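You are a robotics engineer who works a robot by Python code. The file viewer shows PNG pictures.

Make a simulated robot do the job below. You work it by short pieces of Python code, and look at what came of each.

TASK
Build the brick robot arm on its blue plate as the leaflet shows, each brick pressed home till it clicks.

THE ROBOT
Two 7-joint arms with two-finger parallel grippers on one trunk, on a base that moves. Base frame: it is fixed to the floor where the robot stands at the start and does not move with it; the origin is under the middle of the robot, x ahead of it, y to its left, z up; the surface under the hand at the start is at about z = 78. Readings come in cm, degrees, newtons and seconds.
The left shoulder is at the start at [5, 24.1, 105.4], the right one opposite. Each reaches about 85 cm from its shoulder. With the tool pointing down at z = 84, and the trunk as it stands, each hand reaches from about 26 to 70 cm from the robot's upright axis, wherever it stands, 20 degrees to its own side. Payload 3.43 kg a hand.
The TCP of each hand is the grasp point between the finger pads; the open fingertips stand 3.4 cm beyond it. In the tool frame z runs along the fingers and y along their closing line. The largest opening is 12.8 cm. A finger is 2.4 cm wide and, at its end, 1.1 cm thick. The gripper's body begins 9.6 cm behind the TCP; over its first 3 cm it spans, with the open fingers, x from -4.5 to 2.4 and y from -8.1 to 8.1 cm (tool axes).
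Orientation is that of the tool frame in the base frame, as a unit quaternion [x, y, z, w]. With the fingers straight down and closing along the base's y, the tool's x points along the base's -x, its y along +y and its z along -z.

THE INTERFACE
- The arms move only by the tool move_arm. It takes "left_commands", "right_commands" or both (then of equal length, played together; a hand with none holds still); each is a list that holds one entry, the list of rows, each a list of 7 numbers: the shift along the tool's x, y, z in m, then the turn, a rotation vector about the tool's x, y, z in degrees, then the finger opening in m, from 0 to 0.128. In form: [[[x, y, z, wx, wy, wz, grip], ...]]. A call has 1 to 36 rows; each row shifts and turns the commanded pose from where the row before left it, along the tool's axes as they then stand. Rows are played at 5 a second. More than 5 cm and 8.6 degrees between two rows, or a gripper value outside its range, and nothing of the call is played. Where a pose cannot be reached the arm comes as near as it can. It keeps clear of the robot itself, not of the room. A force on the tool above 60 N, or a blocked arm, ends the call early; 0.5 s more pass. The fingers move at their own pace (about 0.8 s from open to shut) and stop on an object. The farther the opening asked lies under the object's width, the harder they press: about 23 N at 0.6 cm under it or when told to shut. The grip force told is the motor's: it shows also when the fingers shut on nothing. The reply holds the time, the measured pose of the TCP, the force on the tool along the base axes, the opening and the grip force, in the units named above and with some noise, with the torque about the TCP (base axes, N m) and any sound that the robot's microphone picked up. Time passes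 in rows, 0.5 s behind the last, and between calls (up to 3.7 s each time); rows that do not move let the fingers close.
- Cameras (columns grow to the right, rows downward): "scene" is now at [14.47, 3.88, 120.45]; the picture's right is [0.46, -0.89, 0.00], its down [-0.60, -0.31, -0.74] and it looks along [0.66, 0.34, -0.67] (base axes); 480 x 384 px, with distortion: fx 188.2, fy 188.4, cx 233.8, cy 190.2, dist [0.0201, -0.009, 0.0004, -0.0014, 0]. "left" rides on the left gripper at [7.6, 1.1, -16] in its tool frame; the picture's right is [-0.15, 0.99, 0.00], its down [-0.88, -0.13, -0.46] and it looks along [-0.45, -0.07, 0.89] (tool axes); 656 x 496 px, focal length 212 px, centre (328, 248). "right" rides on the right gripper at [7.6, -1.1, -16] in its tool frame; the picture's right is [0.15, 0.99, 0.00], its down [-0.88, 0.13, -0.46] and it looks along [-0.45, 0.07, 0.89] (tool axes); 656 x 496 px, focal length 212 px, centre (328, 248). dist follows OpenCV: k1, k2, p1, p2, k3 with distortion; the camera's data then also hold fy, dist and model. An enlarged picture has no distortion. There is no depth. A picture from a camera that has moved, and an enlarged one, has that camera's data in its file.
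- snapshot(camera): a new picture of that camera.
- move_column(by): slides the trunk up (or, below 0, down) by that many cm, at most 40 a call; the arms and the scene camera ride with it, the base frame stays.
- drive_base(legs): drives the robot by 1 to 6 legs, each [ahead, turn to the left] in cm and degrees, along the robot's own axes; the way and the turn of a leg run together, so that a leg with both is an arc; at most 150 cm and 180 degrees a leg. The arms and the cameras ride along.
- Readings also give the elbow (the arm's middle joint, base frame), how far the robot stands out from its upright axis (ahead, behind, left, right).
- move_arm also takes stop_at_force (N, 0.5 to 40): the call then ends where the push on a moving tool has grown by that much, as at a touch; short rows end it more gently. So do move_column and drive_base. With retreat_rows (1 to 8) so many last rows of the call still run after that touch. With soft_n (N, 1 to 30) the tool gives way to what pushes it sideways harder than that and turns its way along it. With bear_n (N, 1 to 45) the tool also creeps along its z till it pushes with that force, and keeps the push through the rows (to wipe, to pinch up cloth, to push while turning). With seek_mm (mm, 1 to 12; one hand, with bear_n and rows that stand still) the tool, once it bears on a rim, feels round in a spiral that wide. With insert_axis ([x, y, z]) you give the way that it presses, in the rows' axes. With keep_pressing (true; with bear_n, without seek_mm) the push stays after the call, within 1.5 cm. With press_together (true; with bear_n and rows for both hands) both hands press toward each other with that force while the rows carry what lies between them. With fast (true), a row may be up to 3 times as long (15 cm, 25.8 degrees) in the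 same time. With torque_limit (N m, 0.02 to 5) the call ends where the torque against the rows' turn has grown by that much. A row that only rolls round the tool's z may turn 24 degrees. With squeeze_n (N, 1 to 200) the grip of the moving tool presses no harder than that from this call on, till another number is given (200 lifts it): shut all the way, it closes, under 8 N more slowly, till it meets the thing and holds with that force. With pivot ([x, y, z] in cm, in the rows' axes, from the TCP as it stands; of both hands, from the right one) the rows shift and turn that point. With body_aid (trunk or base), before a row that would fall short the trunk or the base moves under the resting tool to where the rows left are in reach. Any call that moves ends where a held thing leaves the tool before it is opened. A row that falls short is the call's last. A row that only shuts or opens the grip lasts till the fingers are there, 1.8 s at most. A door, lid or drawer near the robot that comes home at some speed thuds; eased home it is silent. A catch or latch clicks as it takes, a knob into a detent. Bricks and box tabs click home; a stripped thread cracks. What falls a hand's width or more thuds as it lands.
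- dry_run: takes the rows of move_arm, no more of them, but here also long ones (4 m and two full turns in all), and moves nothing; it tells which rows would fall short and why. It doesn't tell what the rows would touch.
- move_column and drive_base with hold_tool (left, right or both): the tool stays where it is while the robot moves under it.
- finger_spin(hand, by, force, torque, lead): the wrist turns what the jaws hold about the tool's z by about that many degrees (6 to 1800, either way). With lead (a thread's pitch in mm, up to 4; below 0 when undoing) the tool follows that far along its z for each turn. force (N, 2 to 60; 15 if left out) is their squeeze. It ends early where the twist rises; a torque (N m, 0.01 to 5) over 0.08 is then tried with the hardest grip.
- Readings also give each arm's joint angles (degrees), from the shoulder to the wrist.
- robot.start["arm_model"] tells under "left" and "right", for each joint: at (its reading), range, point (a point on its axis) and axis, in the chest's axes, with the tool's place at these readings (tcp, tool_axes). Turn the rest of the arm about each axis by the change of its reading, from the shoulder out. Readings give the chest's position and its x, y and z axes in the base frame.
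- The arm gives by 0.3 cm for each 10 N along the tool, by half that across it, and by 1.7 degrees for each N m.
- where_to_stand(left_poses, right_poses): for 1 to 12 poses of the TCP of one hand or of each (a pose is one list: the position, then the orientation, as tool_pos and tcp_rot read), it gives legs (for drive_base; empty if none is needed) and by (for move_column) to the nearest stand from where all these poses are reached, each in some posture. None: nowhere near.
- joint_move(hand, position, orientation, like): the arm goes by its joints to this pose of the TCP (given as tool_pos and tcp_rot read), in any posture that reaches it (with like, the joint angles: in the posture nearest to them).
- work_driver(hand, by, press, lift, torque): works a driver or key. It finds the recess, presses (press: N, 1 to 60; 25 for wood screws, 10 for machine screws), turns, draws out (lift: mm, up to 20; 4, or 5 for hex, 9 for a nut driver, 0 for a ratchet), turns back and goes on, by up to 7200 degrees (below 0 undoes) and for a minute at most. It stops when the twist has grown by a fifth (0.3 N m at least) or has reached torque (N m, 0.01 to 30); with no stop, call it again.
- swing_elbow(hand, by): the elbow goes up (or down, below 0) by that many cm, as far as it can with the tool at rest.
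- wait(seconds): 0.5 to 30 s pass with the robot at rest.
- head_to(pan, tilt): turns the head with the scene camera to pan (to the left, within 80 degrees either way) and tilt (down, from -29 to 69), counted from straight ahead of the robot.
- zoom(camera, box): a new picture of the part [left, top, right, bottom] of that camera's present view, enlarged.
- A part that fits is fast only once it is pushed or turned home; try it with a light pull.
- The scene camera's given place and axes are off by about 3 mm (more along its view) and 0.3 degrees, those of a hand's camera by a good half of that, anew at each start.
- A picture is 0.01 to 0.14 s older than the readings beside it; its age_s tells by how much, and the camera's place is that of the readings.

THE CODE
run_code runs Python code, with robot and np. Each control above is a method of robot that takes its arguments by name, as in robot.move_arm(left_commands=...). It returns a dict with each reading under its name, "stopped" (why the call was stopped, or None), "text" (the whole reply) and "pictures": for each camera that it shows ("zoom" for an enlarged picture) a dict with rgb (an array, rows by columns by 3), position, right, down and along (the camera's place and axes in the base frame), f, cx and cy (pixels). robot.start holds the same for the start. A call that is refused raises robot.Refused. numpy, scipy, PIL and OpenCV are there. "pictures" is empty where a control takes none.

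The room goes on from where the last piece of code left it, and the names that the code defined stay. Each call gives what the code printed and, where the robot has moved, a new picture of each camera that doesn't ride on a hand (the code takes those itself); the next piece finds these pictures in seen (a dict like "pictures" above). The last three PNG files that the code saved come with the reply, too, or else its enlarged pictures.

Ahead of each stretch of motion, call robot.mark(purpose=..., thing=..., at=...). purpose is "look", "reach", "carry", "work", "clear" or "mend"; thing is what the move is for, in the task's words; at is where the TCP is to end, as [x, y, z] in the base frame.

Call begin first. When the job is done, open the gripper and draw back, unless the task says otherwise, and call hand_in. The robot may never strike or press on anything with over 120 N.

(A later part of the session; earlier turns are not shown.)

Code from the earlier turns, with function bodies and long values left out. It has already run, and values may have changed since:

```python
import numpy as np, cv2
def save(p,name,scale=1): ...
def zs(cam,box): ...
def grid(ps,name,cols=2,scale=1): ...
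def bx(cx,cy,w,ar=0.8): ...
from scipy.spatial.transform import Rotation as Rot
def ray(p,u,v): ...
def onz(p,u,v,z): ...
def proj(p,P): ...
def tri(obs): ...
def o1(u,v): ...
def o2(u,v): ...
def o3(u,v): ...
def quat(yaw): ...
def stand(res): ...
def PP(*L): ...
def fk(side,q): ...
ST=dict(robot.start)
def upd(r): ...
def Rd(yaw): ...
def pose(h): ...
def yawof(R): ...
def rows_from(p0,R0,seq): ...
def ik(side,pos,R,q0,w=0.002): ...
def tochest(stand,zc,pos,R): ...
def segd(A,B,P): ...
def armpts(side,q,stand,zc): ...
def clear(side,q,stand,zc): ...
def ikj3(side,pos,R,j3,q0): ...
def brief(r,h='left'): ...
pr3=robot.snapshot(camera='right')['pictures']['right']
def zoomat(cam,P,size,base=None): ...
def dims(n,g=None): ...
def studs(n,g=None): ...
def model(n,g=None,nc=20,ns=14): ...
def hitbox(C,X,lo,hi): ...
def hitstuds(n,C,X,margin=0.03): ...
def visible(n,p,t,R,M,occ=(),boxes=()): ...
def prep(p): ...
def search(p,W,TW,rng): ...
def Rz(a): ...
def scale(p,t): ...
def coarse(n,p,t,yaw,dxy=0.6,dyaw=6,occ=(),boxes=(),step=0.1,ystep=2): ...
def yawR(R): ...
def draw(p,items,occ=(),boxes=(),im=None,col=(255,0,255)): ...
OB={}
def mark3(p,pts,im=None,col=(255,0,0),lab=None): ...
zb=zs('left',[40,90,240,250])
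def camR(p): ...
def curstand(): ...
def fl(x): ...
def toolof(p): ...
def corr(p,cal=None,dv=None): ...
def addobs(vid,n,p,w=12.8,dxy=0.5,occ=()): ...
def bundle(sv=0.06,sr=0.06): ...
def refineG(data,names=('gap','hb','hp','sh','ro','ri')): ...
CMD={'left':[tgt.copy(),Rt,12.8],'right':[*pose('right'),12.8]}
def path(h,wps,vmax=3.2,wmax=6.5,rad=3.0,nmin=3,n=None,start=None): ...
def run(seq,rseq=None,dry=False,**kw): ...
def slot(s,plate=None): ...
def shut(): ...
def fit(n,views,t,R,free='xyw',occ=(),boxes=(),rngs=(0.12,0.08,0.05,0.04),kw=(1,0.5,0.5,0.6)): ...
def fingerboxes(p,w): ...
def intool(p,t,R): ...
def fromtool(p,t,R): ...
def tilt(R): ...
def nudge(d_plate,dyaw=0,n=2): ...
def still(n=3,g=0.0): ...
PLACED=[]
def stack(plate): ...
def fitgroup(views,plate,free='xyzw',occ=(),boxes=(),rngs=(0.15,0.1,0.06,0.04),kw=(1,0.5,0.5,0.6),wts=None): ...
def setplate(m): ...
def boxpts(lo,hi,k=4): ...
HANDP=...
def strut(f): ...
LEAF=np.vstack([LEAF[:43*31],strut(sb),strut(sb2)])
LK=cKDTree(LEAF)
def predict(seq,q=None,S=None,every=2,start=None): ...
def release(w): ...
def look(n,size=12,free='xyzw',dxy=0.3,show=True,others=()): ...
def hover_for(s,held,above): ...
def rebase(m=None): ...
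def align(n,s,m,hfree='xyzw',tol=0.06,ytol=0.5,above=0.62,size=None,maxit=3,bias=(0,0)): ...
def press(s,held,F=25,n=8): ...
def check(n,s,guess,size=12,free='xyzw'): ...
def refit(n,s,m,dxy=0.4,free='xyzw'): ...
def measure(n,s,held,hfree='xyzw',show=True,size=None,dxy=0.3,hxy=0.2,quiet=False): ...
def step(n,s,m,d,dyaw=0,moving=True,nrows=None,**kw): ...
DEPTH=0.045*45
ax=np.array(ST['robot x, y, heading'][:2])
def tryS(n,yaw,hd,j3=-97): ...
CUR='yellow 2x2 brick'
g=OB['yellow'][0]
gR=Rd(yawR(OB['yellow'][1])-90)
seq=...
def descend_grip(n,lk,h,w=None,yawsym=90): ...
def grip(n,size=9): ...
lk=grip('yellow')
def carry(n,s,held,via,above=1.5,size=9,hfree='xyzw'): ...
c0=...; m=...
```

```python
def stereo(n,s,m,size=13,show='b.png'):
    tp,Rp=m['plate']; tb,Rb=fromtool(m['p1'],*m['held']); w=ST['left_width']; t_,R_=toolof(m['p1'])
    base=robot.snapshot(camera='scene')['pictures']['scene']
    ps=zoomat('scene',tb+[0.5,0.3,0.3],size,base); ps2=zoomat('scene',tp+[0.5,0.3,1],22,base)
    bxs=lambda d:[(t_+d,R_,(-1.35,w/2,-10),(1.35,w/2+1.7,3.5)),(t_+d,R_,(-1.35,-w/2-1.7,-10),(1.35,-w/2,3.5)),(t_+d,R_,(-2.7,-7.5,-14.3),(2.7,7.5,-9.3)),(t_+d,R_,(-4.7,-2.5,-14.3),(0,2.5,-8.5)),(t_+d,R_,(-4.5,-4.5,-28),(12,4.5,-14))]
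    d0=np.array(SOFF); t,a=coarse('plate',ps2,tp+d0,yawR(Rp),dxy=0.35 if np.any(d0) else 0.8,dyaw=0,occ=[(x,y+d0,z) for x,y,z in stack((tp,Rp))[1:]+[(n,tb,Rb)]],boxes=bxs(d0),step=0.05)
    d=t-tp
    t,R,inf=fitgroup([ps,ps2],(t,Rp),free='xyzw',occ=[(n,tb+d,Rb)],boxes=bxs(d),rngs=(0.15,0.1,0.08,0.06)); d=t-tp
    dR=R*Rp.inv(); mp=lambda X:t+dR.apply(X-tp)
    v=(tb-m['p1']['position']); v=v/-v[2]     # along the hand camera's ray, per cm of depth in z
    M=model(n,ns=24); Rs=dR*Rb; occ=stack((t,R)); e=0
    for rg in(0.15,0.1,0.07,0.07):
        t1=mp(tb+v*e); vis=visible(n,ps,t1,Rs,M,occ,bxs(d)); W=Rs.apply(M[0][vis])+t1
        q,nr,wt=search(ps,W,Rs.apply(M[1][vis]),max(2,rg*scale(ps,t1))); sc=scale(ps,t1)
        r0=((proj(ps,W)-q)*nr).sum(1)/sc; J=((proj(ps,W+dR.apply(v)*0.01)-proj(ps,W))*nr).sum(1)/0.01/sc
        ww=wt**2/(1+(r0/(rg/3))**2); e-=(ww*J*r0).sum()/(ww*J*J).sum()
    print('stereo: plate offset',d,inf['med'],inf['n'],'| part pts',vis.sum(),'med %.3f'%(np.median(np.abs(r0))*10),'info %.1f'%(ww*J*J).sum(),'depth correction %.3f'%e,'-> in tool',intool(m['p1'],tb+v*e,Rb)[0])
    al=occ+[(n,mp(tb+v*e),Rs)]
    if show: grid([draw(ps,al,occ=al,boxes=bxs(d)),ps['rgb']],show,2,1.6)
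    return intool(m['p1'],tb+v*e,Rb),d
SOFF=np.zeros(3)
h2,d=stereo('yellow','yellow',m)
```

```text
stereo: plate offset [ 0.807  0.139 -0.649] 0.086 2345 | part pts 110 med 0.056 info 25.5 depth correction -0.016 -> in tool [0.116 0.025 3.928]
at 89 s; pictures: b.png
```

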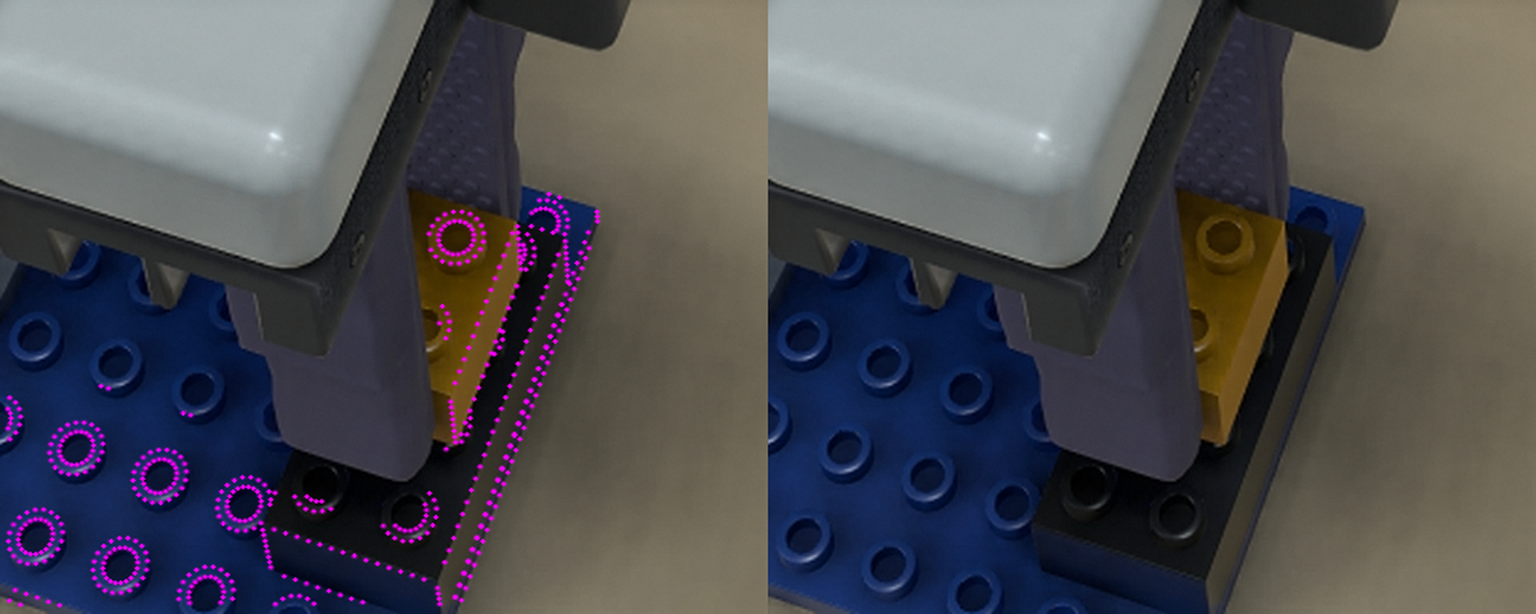

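```python
SOFF=d.copy()
def withheld(n,s,m,held):
    m=dict(m); m['held']=held; tb,Rb=fromtool(m['p1'],*held); t,R=m['plate']; m['d']=R.inv().apply(slot(s,(t,R))[0]-tb); return m
def yawcmd(e): return 0 if abs(e)<0.3 else e-np.sign(e)*0.1
def approach(n,s,m,size=9,levels=(0.95,0.57),hfree='xyw',st=True):
    for lv in levels:
        if -m['d'][2]-lv<0.2: continue
        m=step(n,s,m,[m['d'][0],m['d'][1],m['d'][2]+lv],yawcmd(m['dyaw']),size=size,nrows=3,hfree=hfree,hxy=0.08)
    setplate(m); rebase(m)
    if st:
        h,_=stereo(n,s,m); m2=withheld(n,s,m,h); print('by stereo: slot-part',m2['d'])
        return m,m2
    return m,m
m=withheld('yellow','yellow',m,h2); print(m['d'])
m,m2=approach('yellow','yellow',m)
if np.hypot(*((m['d']+m2['d'])[:2]/2))<0.04:
    r=press('yellow',m['held'],22,7)
    m=measure('yellow','yellow',m['held'],hfree='xyw',size=9); h,_=stereo('yellow','yellow',m); print(withheld('yellow','yellow',m,h)['d'])
```

```text
[ 0.203 -0.038 -1.432]
t 89.8 stopped None | pos [48.54, 28.83, 85.59] yaw -76.60 rot [0.62, 0.785, 0.001, -0.002] F [-0.1, -0.1, 0.1] M [0.02, 0.0, -0.02] w 3.06 gf 22.6
   q [69.7, 53.2, -91.7, 124.7, 69.6, -82.6, -6.7] elbow [36.88, 56.15, 113.81] base [15.42, 7.17, 3.0] chest [15.37, 7.04, 120.84]
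   >> left joints allow a turn about the tool's z of: [170.0, -180.0]
   err vs cmd [ 0.011 -0.199  0.088] [0.232 0.109 0.038] clr 9.0
part in tool [0.116 0.028 3.928] yaw 89.86 tilt [-0.079 -0.131] 0.054 240
plate [47.211 35.285 78.127] -76.78 0.084 2742 tip in plate [ 6.589 -0.023  3.805] | slot-part [-0.071 -0.005 -1.018] dyaw 0.08
   commanded [ 0.203 -0.038 -0.482] achieved [ 0.274 -0.036 -0.415] dq [-0.5 -0.7 -0.3 -0.5 -0.7  0.3  0.3]
t 90.6 stopped None | pos [48.49, 28.96, 85.16] yaw -76.76 rot [0.621, 0.784, 0.002, -0.001] F [0.3, -0.3, -0.4] M [0.02, 0.05, -0.02] w 3.06 gf 23.2
   q [69.3, 53.1, -92.0, 124.4, 69.0, -82.2, -6.7] elbow [36.77, 55.82, 113.61] base [15.42, 7.17, 3.0] chest [15.37, 7.04, 120.84]
   >> left joints allow a turn about the tool's z of: [170.0, -180.0]
   err vs cmd [-0.109  0.05  -0.003] [ 0.251 -0.052 -0.123] clr 9.0
part in tool [0.113 0.024 3.928] yaw 89.88 tilt [-0.079 -0.131] 0.046 240
plate [47.227 35.227 78.091] -76.77 0.084 2745 tip in plate [6.607 0.004 3.388] | slot-part [-0.092 -0.028 -0.601] dyaw 0.06
   commanded [-0.071 -0.005 -0.448] achieved [ 0.018  0.026 -0.417] dq [-0.4 -0.1 -0.3 -0.3 -0.6  0.4  0. ]
stereo: plate offset [ 0.677  0.368 -0.624] 0.093 2292 | part pts 106 med 0.069 info 23.8 depth correction -0.012 -> in tool [0.118 0.024 3.915]
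by stereo: slot-part [-0.088 -0.028 -0.613]
at 91 s; pictures: scene, a.png, b.png
```

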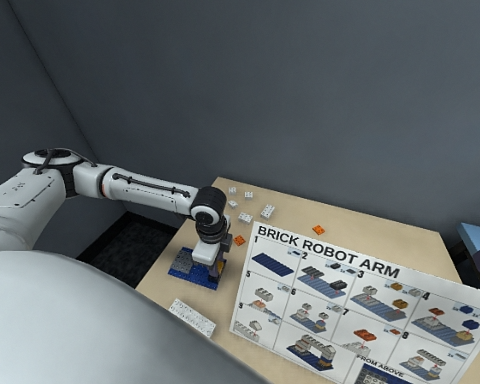

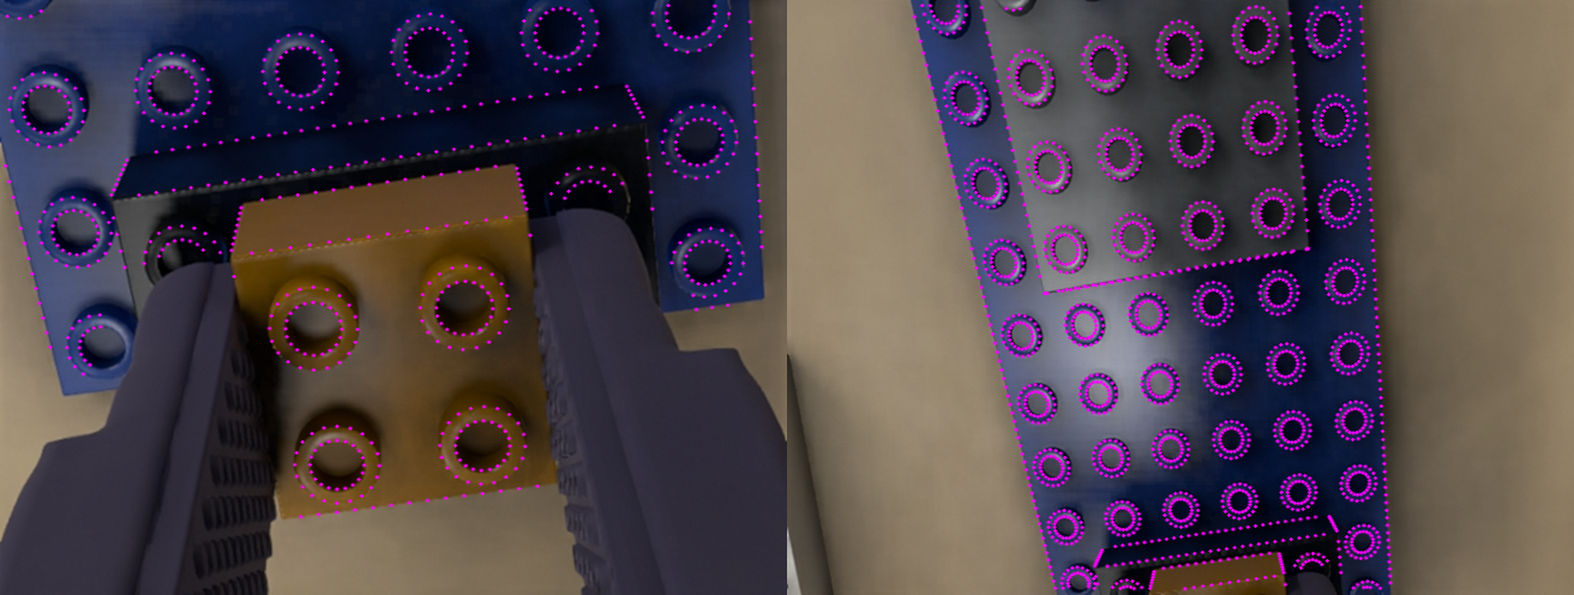

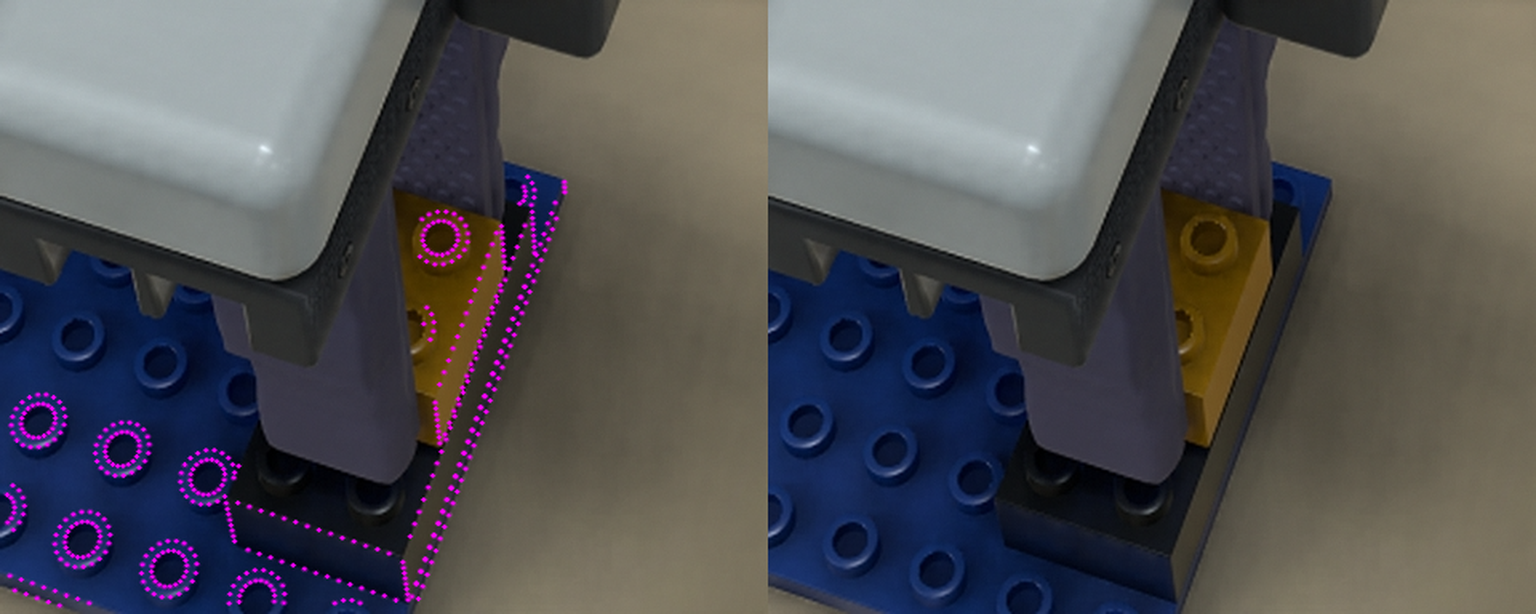

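```python
def settle(n,s,m,tol=0.045,size=9,lv=0.58,maxit=3,hfree='xyw'):
    for i in range(maxit):
        if np.hypot(*m['d'][:2])<tol and abs(m['dyaw'])<0.45: break
        dz=m['d'][2]+lv
        m=step(n,s,m,[m['d'][0],m['d'][1],dz if abs(dz)>0.07 else 0],yawcmd(m['dyaw']),size=size,nrows=2,hfree=hfree,hxy=0.08)
    setplate(m); rebase(m); return m,np.hypot(*m['d'][:2])<tol
def home(n,s,m,F=22,rows=7,size=9,st=True):
    r=press(s,m['held'],F,rows); click='click' in r['text']
    m=measure(n,s,m['held'],hfree='xyw',size=size); setplate(m); rebase(m)
    if st:
        h,_=stereo(n,s,m); print('by stereo: slot-part',withheld(n,s,m,h)['d'])
    global DEPTH
    DEPTH=0.044*r['left_wrist_force'][2]; CMD['left'][0]=CMD['left'][0]-[0,0,DEPTH]
    return m,click
m,ok=settle('yellow','yellow',m)
if ok: m,click=home('yellow','yellow',m)
```

```text
t 91.1 stopped None | pos [48.53, 29.08, 85.16] yaw -76.76 rot [0.621, 0.784, 0.002, -0.001] F [1.1, -0.3, 0.3] M [-0.01, -0.03, -0.03] w 3.06 gf 23.3
   q [69.3, 53.3, -92.0, 124.5, 69.0, -82.1, -6.8] elbow [36.75, 55.92, 113.64] base [15.42, 7.17, 3.0] chest [15.37, 7.05, 120.84]
   >> left joints allow a turn about the tool's z of: [170.0, -180.0]
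   err vs cmd [-0.037  0.126 -0.01 ] [ 0.251 -0.052 -0.123] clr 9.1
part in tool [0.117 0.028 3.928] yaw 89.87 tilt [-0.079 -0.131] 0.053 240
plate [47.126 35.282 78.238] -76.77 0.08 2695 tip in plate [ 6.516 -0.029  3.387] | slot-part [ 0.002  0.    -0.6  ] dyaw 0.10
   commanded [-0.092 -0.028  0.   ] achieved [-0.091 -0.032 -0.001] dq [ 0.   0.2  0.   0.1  0.   0.1 -0.1]
t 92.7 stopped None | pos [48.6, 29.04, 84.48] yaw -76.93 rot [0.622, 0.783, 0.001, 0.0] F [-2.7, 2.4, 22.1] M [-0.01, 0.1, -0.02] w 3.06 gf 23.2
   q [68.4, 53.1, -92.2, 123.7, 68.2, -81.4, -7.3] elbow [36.89, 55.8, 113.49] base [15.42, 7.18, 3.0] chest [15.22, 6.98, 120.89]
   >> left joints allow a turn about the tool's z of: [170.0, -200.0] | heard: click
   mean force [-1.9, 2.17, 15.77]
part in tool [0.115 0.029 3.928] yaw 89.98 tilt [-0.079 -0.131] 0.051 240
plate [47.147 35.357 78.067] -76.68 0.083 2674 tip in plate [ 6.521 -0.018  2.759] | slot-part [-0.006 -0.012  0.028] dyaw 0.08
stereo: plate offset [ 0.765  0.24  -0.608] 0.082 2328 | part pts 106 med 0.076 info 22.8 depth correction -0.014 -> in tool [0.12  0.029 3.914]
by stereo: slot-part [-0.    -0.012  0.014]
at 93 s; pictures: scene, a.png, b.png
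```

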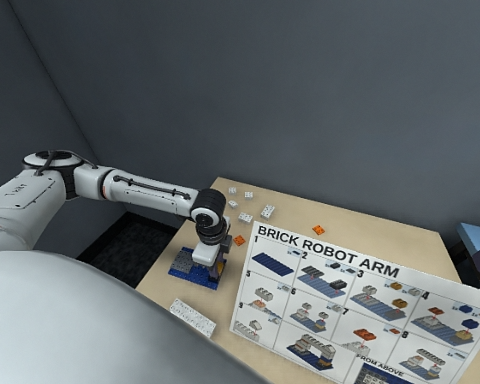

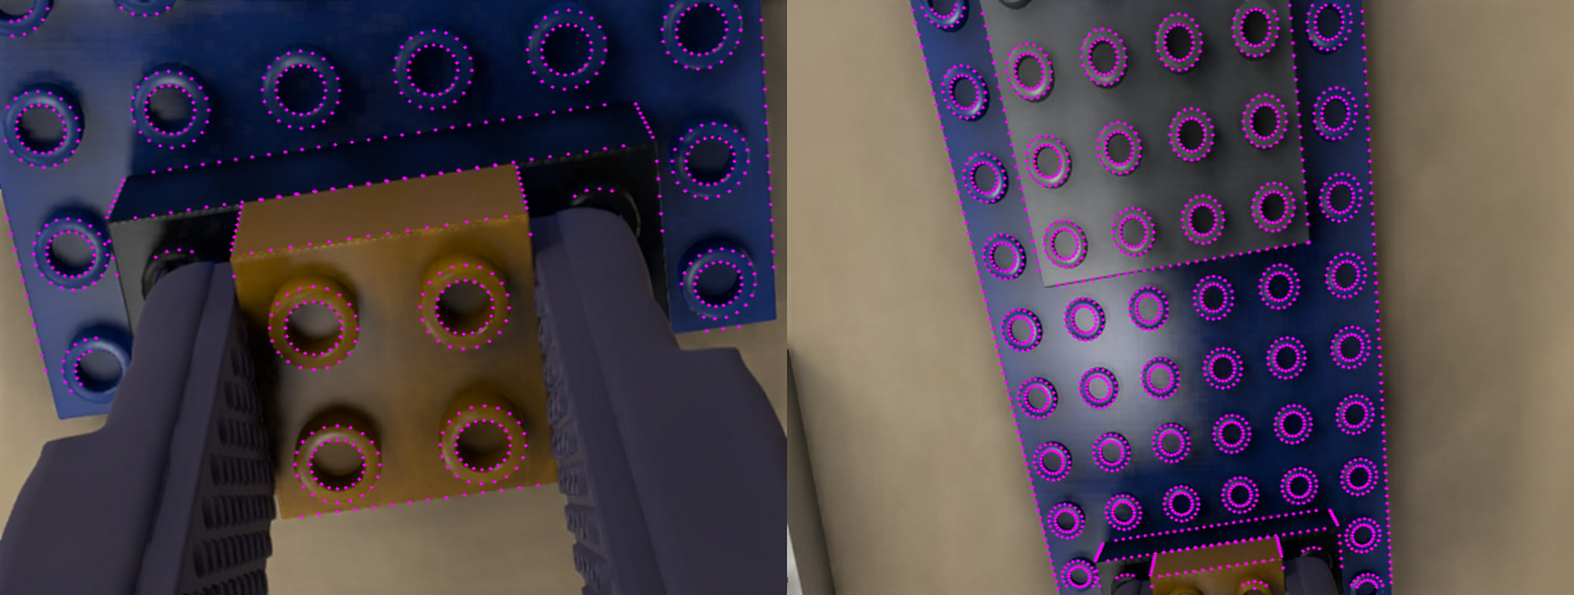

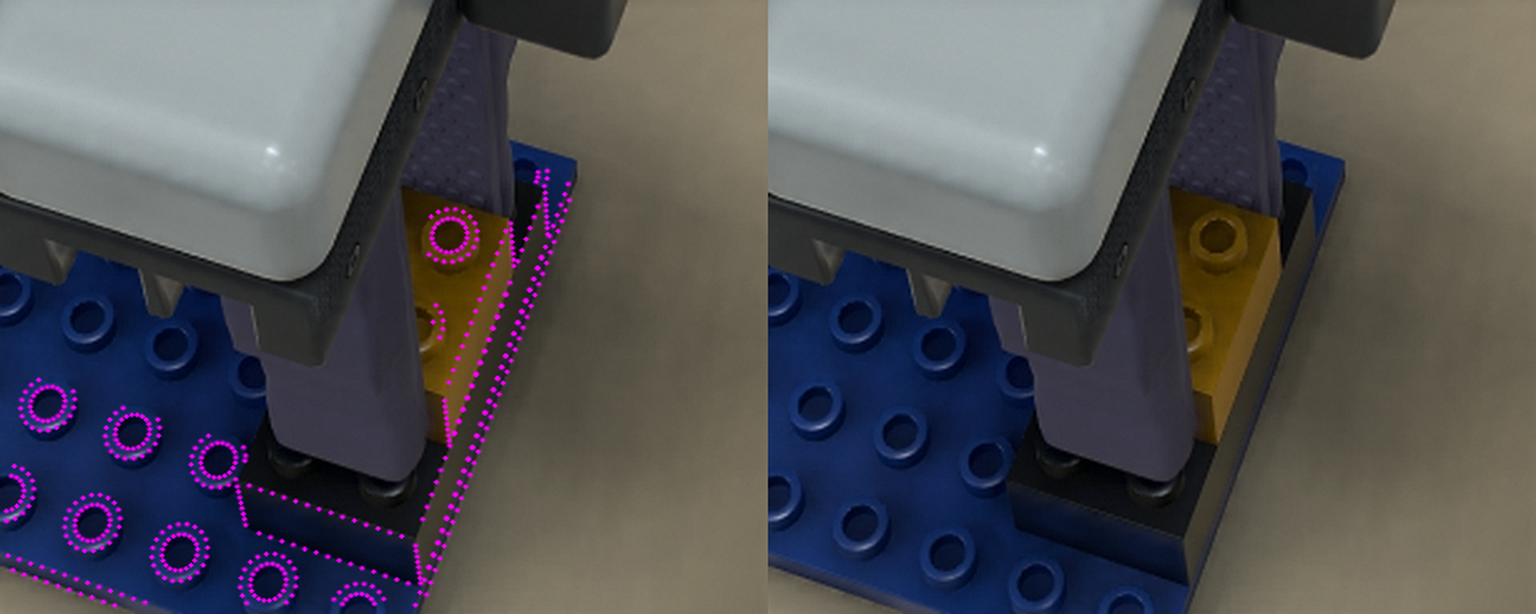

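```python
PLACED.append(('yellow','yellow'))
def leave(w):
    global DEPTH
    c0=CMD['left'][0]+[0,0,DEPTH]; robot.mark(purpose='clear',thing=CUR,at=fl(c0+[0,0,3]))
    r=upd(robot.move_arm(left_commands=[[[0,0,0,0,0,0,w/100]]])); brief(r); CMD['left'][2]=w; DEPTH=0; return c0
def turn_to(hd):
    r=upd(robot.drive_base(legs=[[0,float(hd-ST['robot x, y, heading'][2])]],hold_tool='left')); brief(r)
    print('   tool vs cmd',np.array(r['left_tool_pos'])-CMD['left'][0],(Rot.from_quat(r['left_tcp_rot'])*CMD['left'][1].inv()).as_rotvec(degrees=True),'right',r['right_tool_pos']); return r
c0=leave(4.8); R0=CMD['left'][1]
CUR='white 2x2 brick'; g=OB['wB'][0]; gR=Rd(yawR(OB['wB'][1])-90)
mid=np.array([67,34.5,89.])
seq=path('left',[(c0+[0,0,4],R0,4.8),(mid,Rd(-68),5)],rad=2.5); print(len(seq)); q=predict(seq)
predict([(mid,Rd(-68),5)],q=q,S=(*ax,-18))
robot.mark(purpose='reach',thing=CUR,at=fl(np.r_[g[:2],82.1]))
r=run(seq)
r=turn_to(-18)
seq=path('left',[(np.r_[g[:2]-[1.5,0],87.5],gR,5),(np.r_[g[:2],85],gR,5)],rad=3); predict(seq); print(run(seq,dry=True))
```

```text
t 94.4 stopped None | pos [48.74, 28.93, 84.57] yaw -76.93 rot [0.622, 0.783, 0.001, 0.0] F [-0.5, 0.2, 0.1] M [0.01, 0.0, 0.01] w 4.76 gf 0.2
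   q [68.4, 53.1, -92.1, 123.8, 68.2, -81.5, -7.2] elbow [36.89, 55.8, 113.49] base [15.42, 7.17, 3.0] chest [15.44, 7.02, 120.92]
   >> left joints allow a turn about the tool's z of: [170.0, -200.0]
10
  min clearance upper-arm axis 32.9, forearm axis 10.2, hand surface 4.8 end q [ 77.  41. -85.  82.  81. -85. -30.] elbow [ 42.  51. 116.]
  min clearance upper-arm axis 29.8, forearm axis 21.6, hand surface 12.5 end q [ 74.  77. -86. 104.  83. -79. -22.] elbow [ 45.  54. 119.]
t 97.0 stopped None | pos [66.82, 34.48, 88.94] yaw -67.98 rot [0.559, 0.829, -0.001, 0.0] F [-0.4, 0.1, -0.1] M [0.02, -0.03, -0.02] w 4.97 gf 0.1
   q [76.3, 40.8, -84.4, 82.0, 80.3, -85.2, -29.8] elbow [42.24, 51.55, 115.28] base [15.42, 7.17, 3.0] chest [15.31, 7.06, 121.11]
   >> left joints allow a turn about the tool's z of: [140.0, -200.0]
   err vs cmd [-0.18 -0.02 -0.06] [-0.095  0.064  0.016] clr 20.0
t 101.0 stopped None | pos [67.02, 34.22, 89.01] yaw -68.49 rot [0.563, 0.827, 0.0, 0.003] F [0.5, 0.7, 0.4] M [0.01, -0.03, 0.01] w 4.97 gf 0.0
   q [68.6, 77.1, -80.7, 104.4, 82.4, -79.7, -22.5] elbow [45.13, 54.35, 118.04] base [15.25, 7.05, -18.3] chest [15.31, 7.06, 121.11]
   tool vs cmd [ 0.02 -0.28  0.01] [-0.192 -0.285 -0.492] right [42.33, -27.19, 118.62]
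  min clearance upper-arm axis 22.4, forearm axis 22.4, hand surface 13.3 end q [ 72.  48. -80.  47.  84. -79. -46.] elbow [ 54.  43. 115.]
every row is in reach
at 101 s; pictures: scene
```

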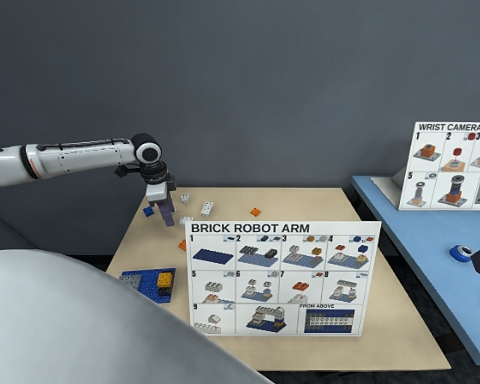

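```python
rebase(); seq=path('left',[(np.r_[g[:2]-[1.5,0],87.5],gR,5),(np.r_[g[:2],84.6],gR,5)],rad=3)
r=run(seq); lk=look('wB',9,dxy=0.4); rebase(lk); OB['wB']=(lk['t'],lk['R'])
if np.hypot(*lk['fixed'][0][:2])<0.7 and abs(lk['fixed'][0][2]-lk['free'][0][2])<0.3:
    r=descend_grip('wB',lk,0.8); lk=grip('wB')
```

```text
t 103.1 stopped None | pos [83.38, 35.85, 84.81] yaw -62.52 rot [0.519, 0.855, 0.0, 0.002] F [-0.3, 0.5, -1.1] M [0.0, 0.05, 0.04] w 4.97 gf 0.1
   q [71.8, 48.8, -79.1, 48.1, 83.1, -79.7, -45.4] elbow [54.37, 42.62, 113.74] base [15.25, 7.05, -18.3] chest [15.33, 7.08, 120.4]
   >> left joints allow a turn about the tool's z of: [120.0, -220.0]
   err vs cmd [ 0.111 -0.249  0.21 ] [-0.118 -0.196 -0.347] clr 22.2
tool by pic [83.469 35.767 84.876] -62.64
  z fixed wB [83.207 36.016 78.015] 27.69 0.051 273 in tool [ 0.35  -0.138  6.86 ] yaw 90.34
  z free  wB [83.2   36.037 78.08 ] 27.71 0.041 270 in tool [ 0.372 -0.136  6.795] yaw 90.35
t 104.4 stopped None | pos [83.05, 36.04, 82.24] yaw -62.52 rot [0.519, 0.855, 0.001, 0.003] F [-0.8, -0.9, -0.1] M [0.0, -0.05, 0.02] w 4.97 gf 0.1
   q [68.9, 47.8, -78.7, 46.2, 82.9, -76.7, -46.4] elbow [54.28, 42.51, 113.07] base [15.25, 7.05, -18.3] chest [15.32, 7.08, 120.4]
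   >> left joints allow a turn about the tool's z of: [120.0, -220.0]
   err vs cmd [-0.067 -0.014  0.04 ] [-0.078 -0.354 -0.683] clr 21.6
t 105.5 stopped None | pos [83.09, 36.14, 82.26] yaw -62.10 rot [0.516, 0.857, 0.002, 0.003] F [0.1, 0.2, -0.3] M [0.0, 0.01, 0.03] w 3.03 gf 23.3
   q [68.8, 47.9, -78.6, 46.2, 82.9, -76.7, -46.1] elbow [54.28, 42.51, 113.07] base [15.25, 7.05, -18.3] chest [15.32, 7.08, 120.4]
   >> left joints allow a turn about the tool's z of: [120.0, -220.0]
   err vs cmd [-0.027  0.086  0.06 ] [ 0.02  -0.413 -0.27 ] clr 21.7
tool by pic [83.134 36.169 82.21 ] -62.22
  z fixed wB [83.23  36.043 78.015] 27.67 0.069 224 in tool [-0.137  0.008  4.195] yaw 89.89
  z free  wB [83.212 36.092 78.133] 27.66 0.048 225 in tool [-0.087  0.016  4.077] yaw 89.89
at 106 s; pictures: scene, a.png
```

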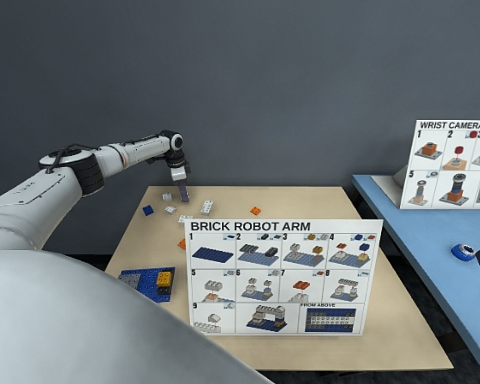

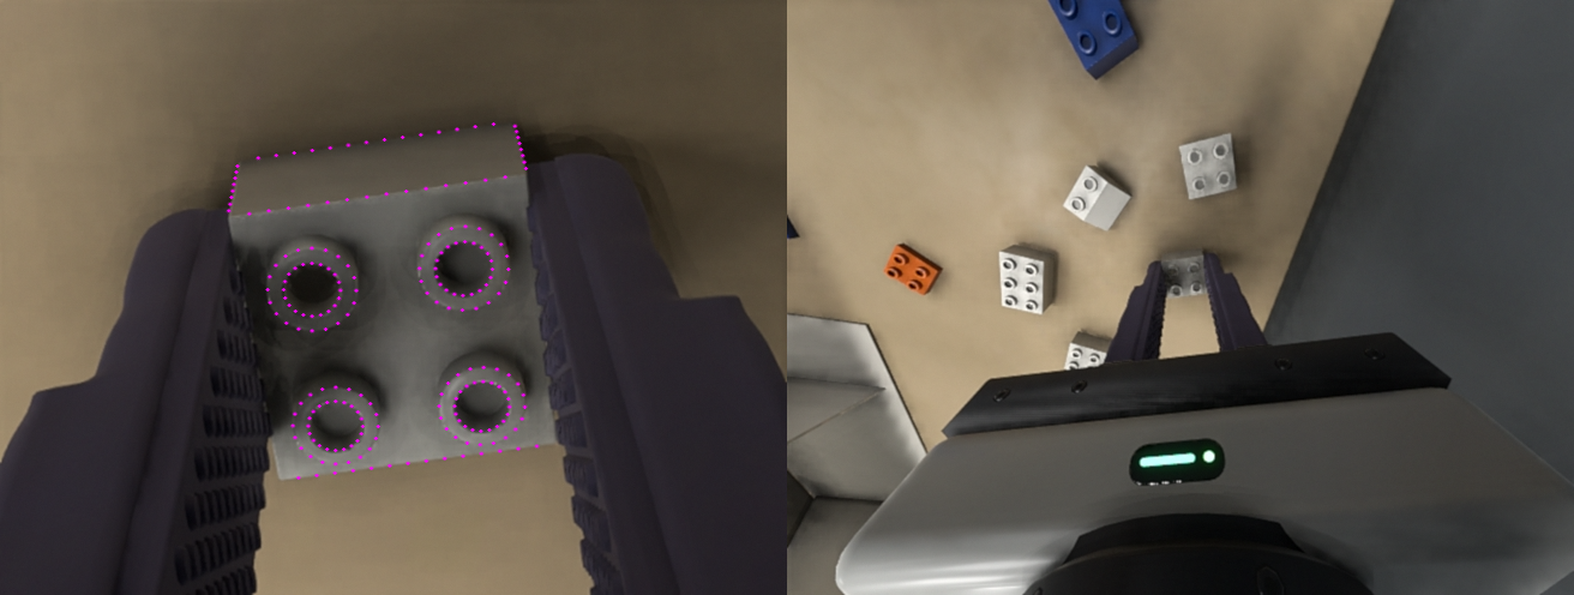

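```python
def fixrot():
    e=(Rot.from_quat(ST['left_tcp_rot'])*CMD['left'][1].inv()).as_rotvec(degrees=True); e=np.where(np.abs(e)>0.3,e-np.sign(e)*0.1,0)
    CMD['left'][1]=Rot.from_rotvec(e,degrees=True)*CMD['left'][1]
def carry(n,s,held,via,above=1.15,size=9,hfree='xyzw',pre=3.0,st=True):
    ts,Rs=slot(s)
    dy=(yawR(Rd(0)*held[1])+45)%90-45; R=Rd(yawR(OB['plate'][1])-dy); hv=ts+[0,0,above]-R.apply(held[0])
    seq=path('left',[(p,Rd(a),0) for p,a in via]+[(hv+[0,0,pre],R,0),(hv,R,0)],vmax=3.0,rad=2.5); print(len(seq)); predict(seq)
    robot.mark(purpose='carry',thing=CUR,at=fl(hv-[0,0,above]))
    r=run(seq); m=measure(n,s,held,size=size,hfree=hfree,dxy=0.4); setplate(m); rebase(m)
    if st:
        h,_=stereo(n,s,m); m['hs']=h; print('by stereo: slot-part',withheld(n,s,m,h)['d'])
    return m
c0=CMD['left'][0].copy(); HELD=lk['free']; mid=np.array([66,37.5,88.])
robot.mark(purpose='carry',thing=CUR,at=fl(slot('w1')[0]+[0,0,4.1]))
seq=path('left',[(c0+[-0.3,0,5],gR,0),(mid,Rd(-68),0)],rad=2.5); r=run(seq)
r=turn_to(3); rebase(); fixrot()
m=carry('wB','w1',HELD,[])
```

```text
t 107.9 stopped None | pos [65.91, 37.8, 87.65] yaw -68.24 rot [0.561, 0.828, -0.001, 0.004] F [-0.2, 0.7, -1.0] M [-0.06, 0.03, -0.02] w 3.03 gf 23.3
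   q [63.7, 82.6, -78.4, 105.0, 83.0, -76.4, -27.2] elbow [42.57, 55.58, 118.1] base [15.25, 7.05, -18.3] chest [15.33, 7.12, 120.59]
   >> left joints allow a turn about the tool's z of: [140.0, -200.0]
   err vs cmd [-0.09  0.3  -0.35] [-0.351 -0.316 -0.238] clr 21.9
t 111.9 stopped None | pos [65.67, 38.1, 87.68] yaw -68.14 rot [0.56, 0.828, 0.001, 0.004] F [-0.1, 0.3, 0.2] M [0.03, -0.04, 0.0] w 3.03 gf 23.6
   q [73.1, 45.8, -80.7, 84.5, 78.4, -85.6, -33.4] elbow [39.75, 53.34, 113.42] base [15.24, 6.7, 3.4] chest [15.36, 7.04, 120.21]
   tool vs cmd [-0.33  0.6  -0.32] [-0.161 -0.444 -0.143] right [52.97, -14.79, 118.59]
10
  min clearance upper-arm axis 34.8, forearm axis 20.1, hand surface 13.8 end q [ 63.  75. -86. 127.  71. -77. -26.] elbow [ 26.  61. 116.]
t 114.3 stopped None | pos [46.14, 39.98, 84.53] yaw -76.51 rot [0.619, 0.785, -0.001, 0.002] F [-0.2, 0.2, -0.3] M [0.03, 0.01, -0.05] w 3.03 gf 22.9
   q [59.8, 75.1, -82.7, 126.7, 70.7, -76.9, -26.6] elbow [25.98, 61.16, 115.48] base [15.24, 6.7, 3.4] chest [15.34, 7.03, 120.21]
   >> left joints allow a turn about the tool's z of: [140.0, -200.0]
   err vs cmd [ 0.134 -0.128  0.008] [-0.232 -0.109  0.058] clr 20.6
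part in tool [-0.1    0.018  4.095] yaw 89.88 tilt [0.257 0.24 ] 0.045 225
plate [47.232 35.386 78.047] -76.72 0.069 1842 tip in plate [-4.82   0.006  2.841] | slot-part [-0.084 -0.023 -1.167] dyaw 0.02
stereo: plate offset [ 0.739  0.205 -0.538] 0.089 3587 | part pts 179 med 0.112 info 53.1 depth correction -0.003 -> in tool [-0.099  0.018  4.092]
by stereo: slot-part [-0.082 -0.023 -1.17 ]
at 114 s; pictures: scene, a.png, b.png
```

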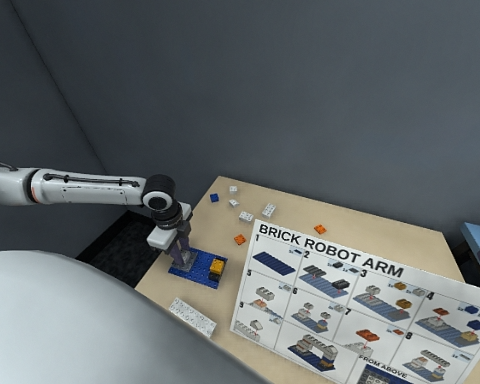

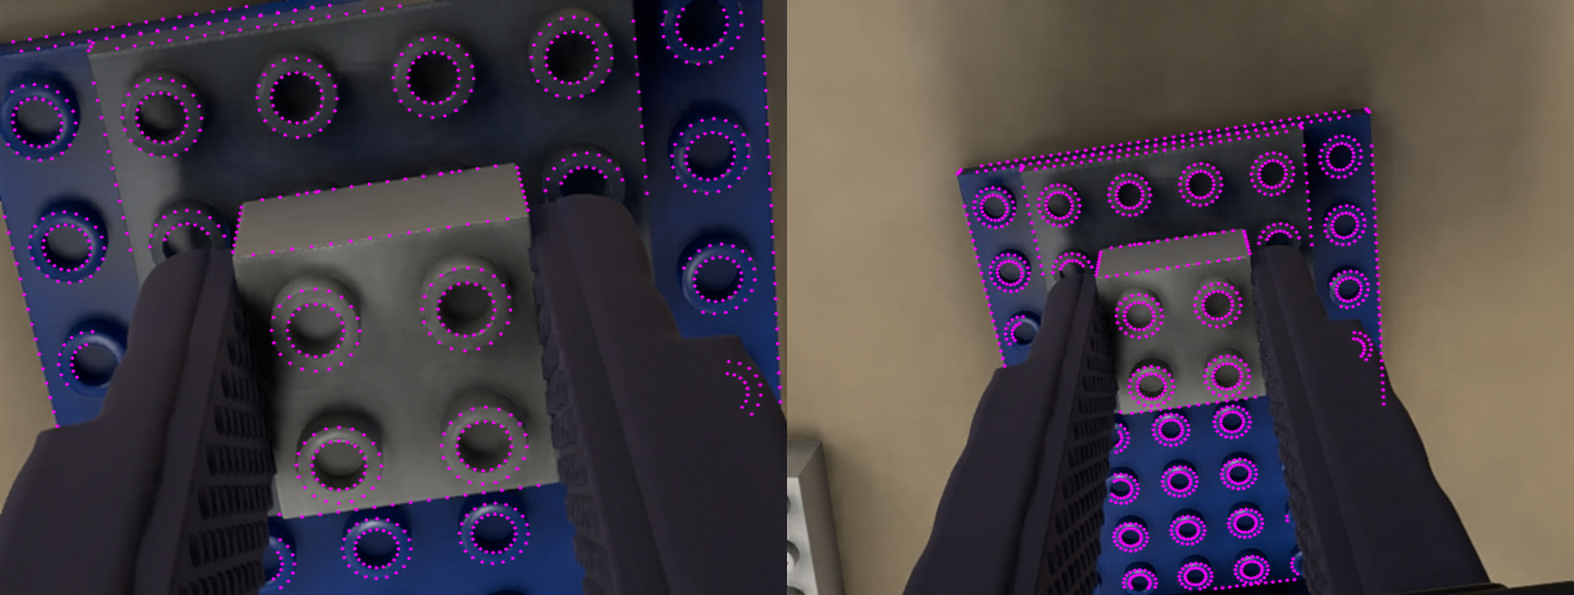

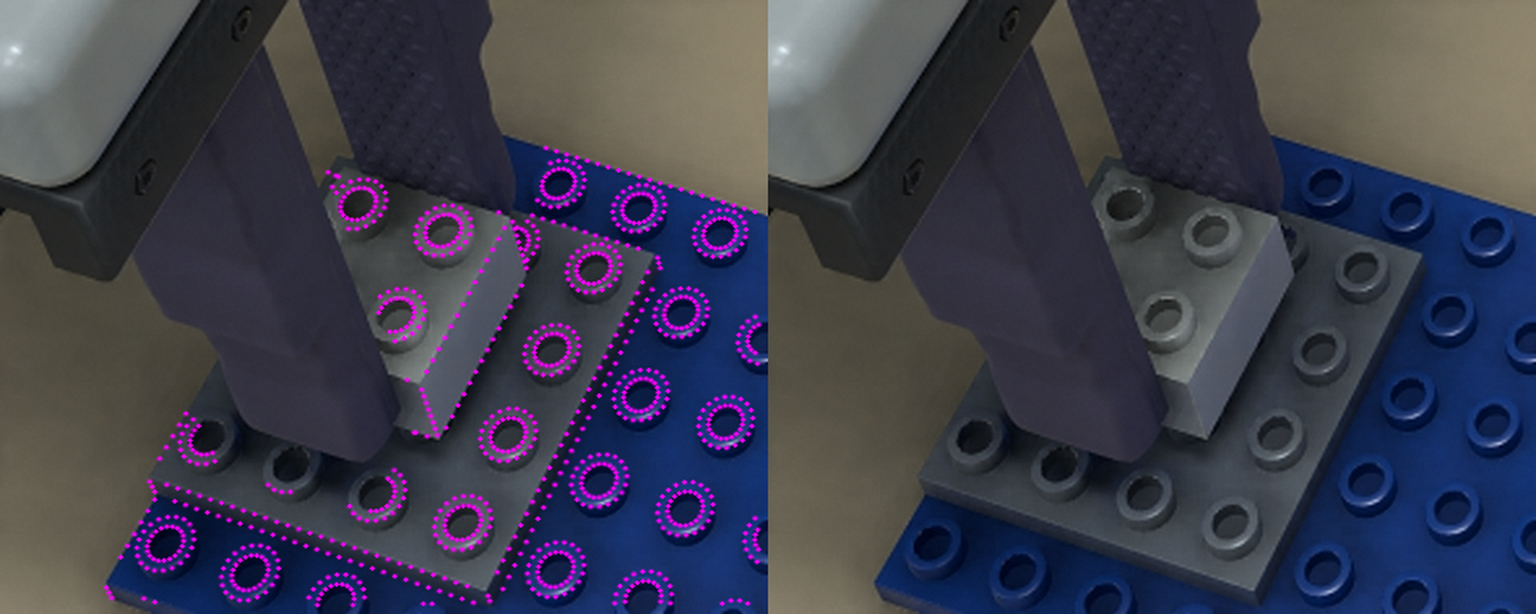

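```python
m=withheld('wB','w1',m,m['hs'])
m,ok=settle('wB','w1',m,tol=0.05,maxit=3)
if ok: m,click=home('wB','w1',m,F=20,rows=6)
```

```text
t 115.1 stopped None | pos [46.02, 40.22, 83.99] yaw -76.51 rot [0.619, 0.785, -0.001, 0.002] F [0.0, 0.1, 0.6] M [-0.03, 0.01, -0.01] w 3.03 gf 23.7
   q [59.1, 74.9, -83.1, 126.0, 70.0, -76.1, -26.9] elbow [25.8, 61.38, 115.41] base [15.24, 6.7, 3.4] chest [15.35, 7.03, 120.21]
   >> left joints allow a turn about the tool's z of: [140.0, -200.0]
   err vs cmd [-0.073  0.102  0.021] [-0.232 -0.109  0.058] clr 20.8
part in tool [-0.098  0.013  4.092] yaw 89.90 tilt [0.257 0.24 ] 0.052 226
plate [47.255 35.362 78.041] -76.75 0.075 1858 tip in plate [-4.981  0.036  2.217] | slot-part [ 0.081 -0.048 -0.546] dyaw 0.03
   commanded [-0.082 -0.023 -0.59 ] achieved [-0.162  0.03  -0.624] dq [-0.7 -0.2 -0.4 -0.7 -0.7  0.8 -0.3]
t 115.6 stopped None | pos [46.06, 40.28, 83.89] yaw -76.51 rot [0.619, 0.785, -0.001, 0.002] F [0.1, 0.1, -0.4] M [-0.03, 0.02, 0.02] w 3.03 gf 22.7
   q [59.1, 75.0, -83.1, 126.3, 69.9, -76.1, -26.7] elbow [25.8, 61.38, 115.41] base [15.24, 6.7, 3.4] chest [15.35, 7.03, 120.21]
   >> left joints allow a turn about the tool's z of: [140.0, -200.0]
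   err vs cmd [ 0.004  0.136 -0.084] [-0.232 -0.109  0.058] clr 20.7
part in tool [-0.09   0.016  4.092] yaw 89.92 tilt [0.256 0.24 ] 0.047 226
plate [47.328 35.289 78.093] -76.73 0.069 1841 tip in plate [-4.942 -0.067  2.207] | slot-part [ 0.049  0.051 -0.536] dyaw -0.03
   commanded [ 0.081 -0.048  0.   ] achieved [ 0.04  -0.102 -0.009] dq [ 0.   0.1  0.   0.3 -0.1  0.   0.2]
t 116.1 stopped None | pos [46.08, 40.1, 83.99] yaw -76.51 rot [0.619, 0.785, -0.001, 0.002] F [-0.2, 0.3, -0.4] M [-0.03, 0.01, -0.04] w 3.03 gf 23.1
   q [59.1, 74.8, -83.1, 126.2, 69.9, -76.2, -26.5] elbow [26.08, 61.49, 115.03] base [15.24, 6.7, 3.4] chest [15.36, 7.03, 120.21]
   >> left joints allow a turn about the tool's z of: [140.0, -200.0]
   err vs cmd [-0.075 -0.06   0.045] [-0.232 -0.109  0.058] clr 20.6
part in tool [-0.089  0.016  4.092] yaw 89.94 tilt [0.256 0.24 ] 0.043 227
plate [47.149 35.286 78.084] -76.7 0.069 1839 tip in plate [-4.851 -0.047  2.193] | slot-part [-0.041  0.031 -0.523] dyaw -0.07
   commanded [0.049 0.051 0.   ] achieved [ 0.091  0.02  -0.014] dq [ 0.  -0.2  0.  -0.1  0.  -0.1  0.2]
at 116 s; pictures: scene, a.png
```

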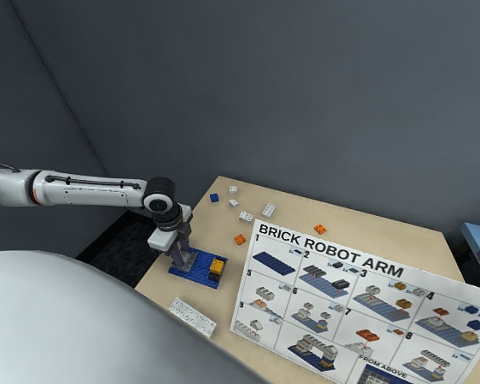

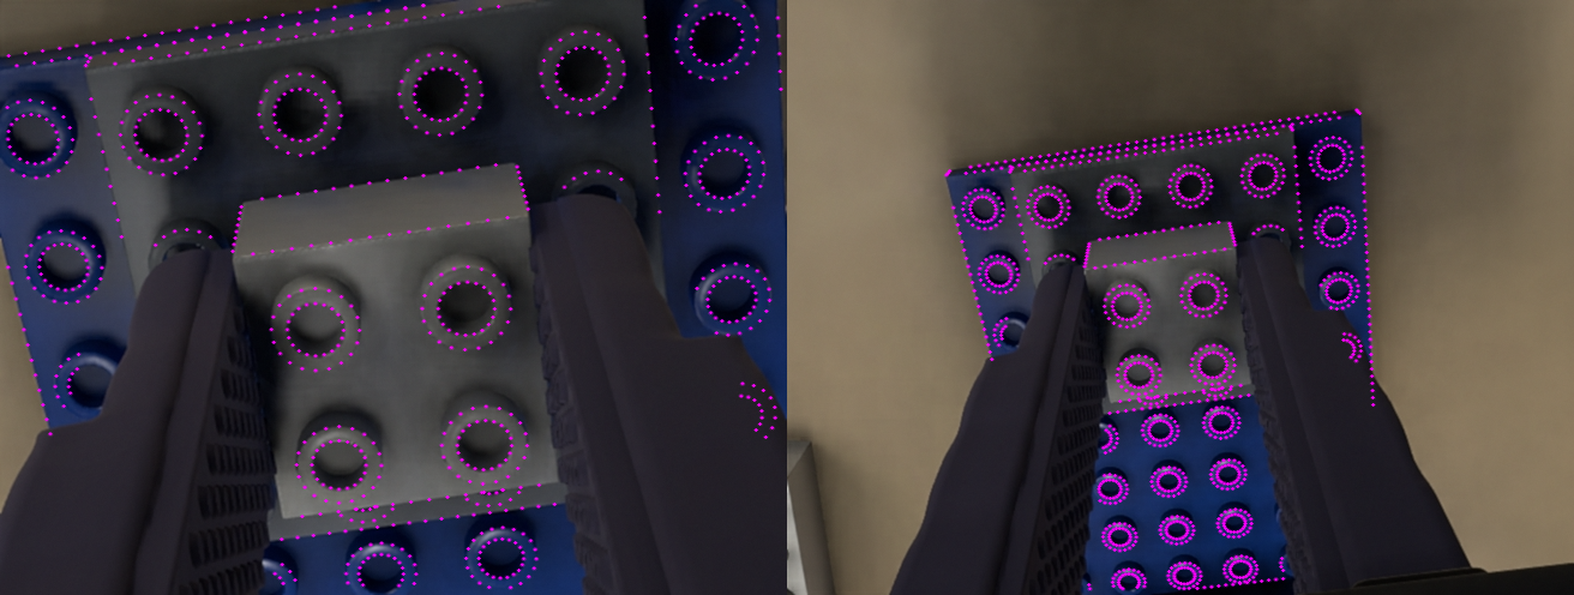

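```python
m,click=home('wB','w1',m,F=20,rows=6)
```

```text
t 117.5 stopped None | pos [45.98, 40.12, 83.45] yaw -76.51 rot [0.619, 0.785, -0.001, 0.003] F [-3.2, 2.2, 20.3] M [-0.04, 0.17, 0.0] w 3.03 gf 22.3
   q [58.3, 74.4, -83.3, 125.6, 69.0, -75.5, -26.6] elbow [26.04, 61.16, 114.87] base [15.24, 6.7, 3.4] chest [15.32, 6.89, 120.29]
   >> left joints allow a turn about the tool's z of: [140.0, -200.0] | heard: click
   mean force [-2.27, 1.28, 14.22]
part in tool [-0.098  0.01   4.092] yaw 89.83 tilt [0.257 0.24 ] 0.047 223
plate [47.263 35.302 77.937] -76.7 0.073 1814 tip in plate [-4.902 -0.019  1.694] | slot-part [ 0.002  0.008 -0.022] dyaw 0.11
stereo: plate offset [ 0.704  0.284 -0.471] 0.093 3620 | part pts 179 med 0.113 info 43.9 depth correction 0.011 -> in tool [-0.102  0.01   4.103]
by stereo: slot-part [-0.003  0.008 -0.011]
at 118 s; pictures: scene, a.png, b.png
```

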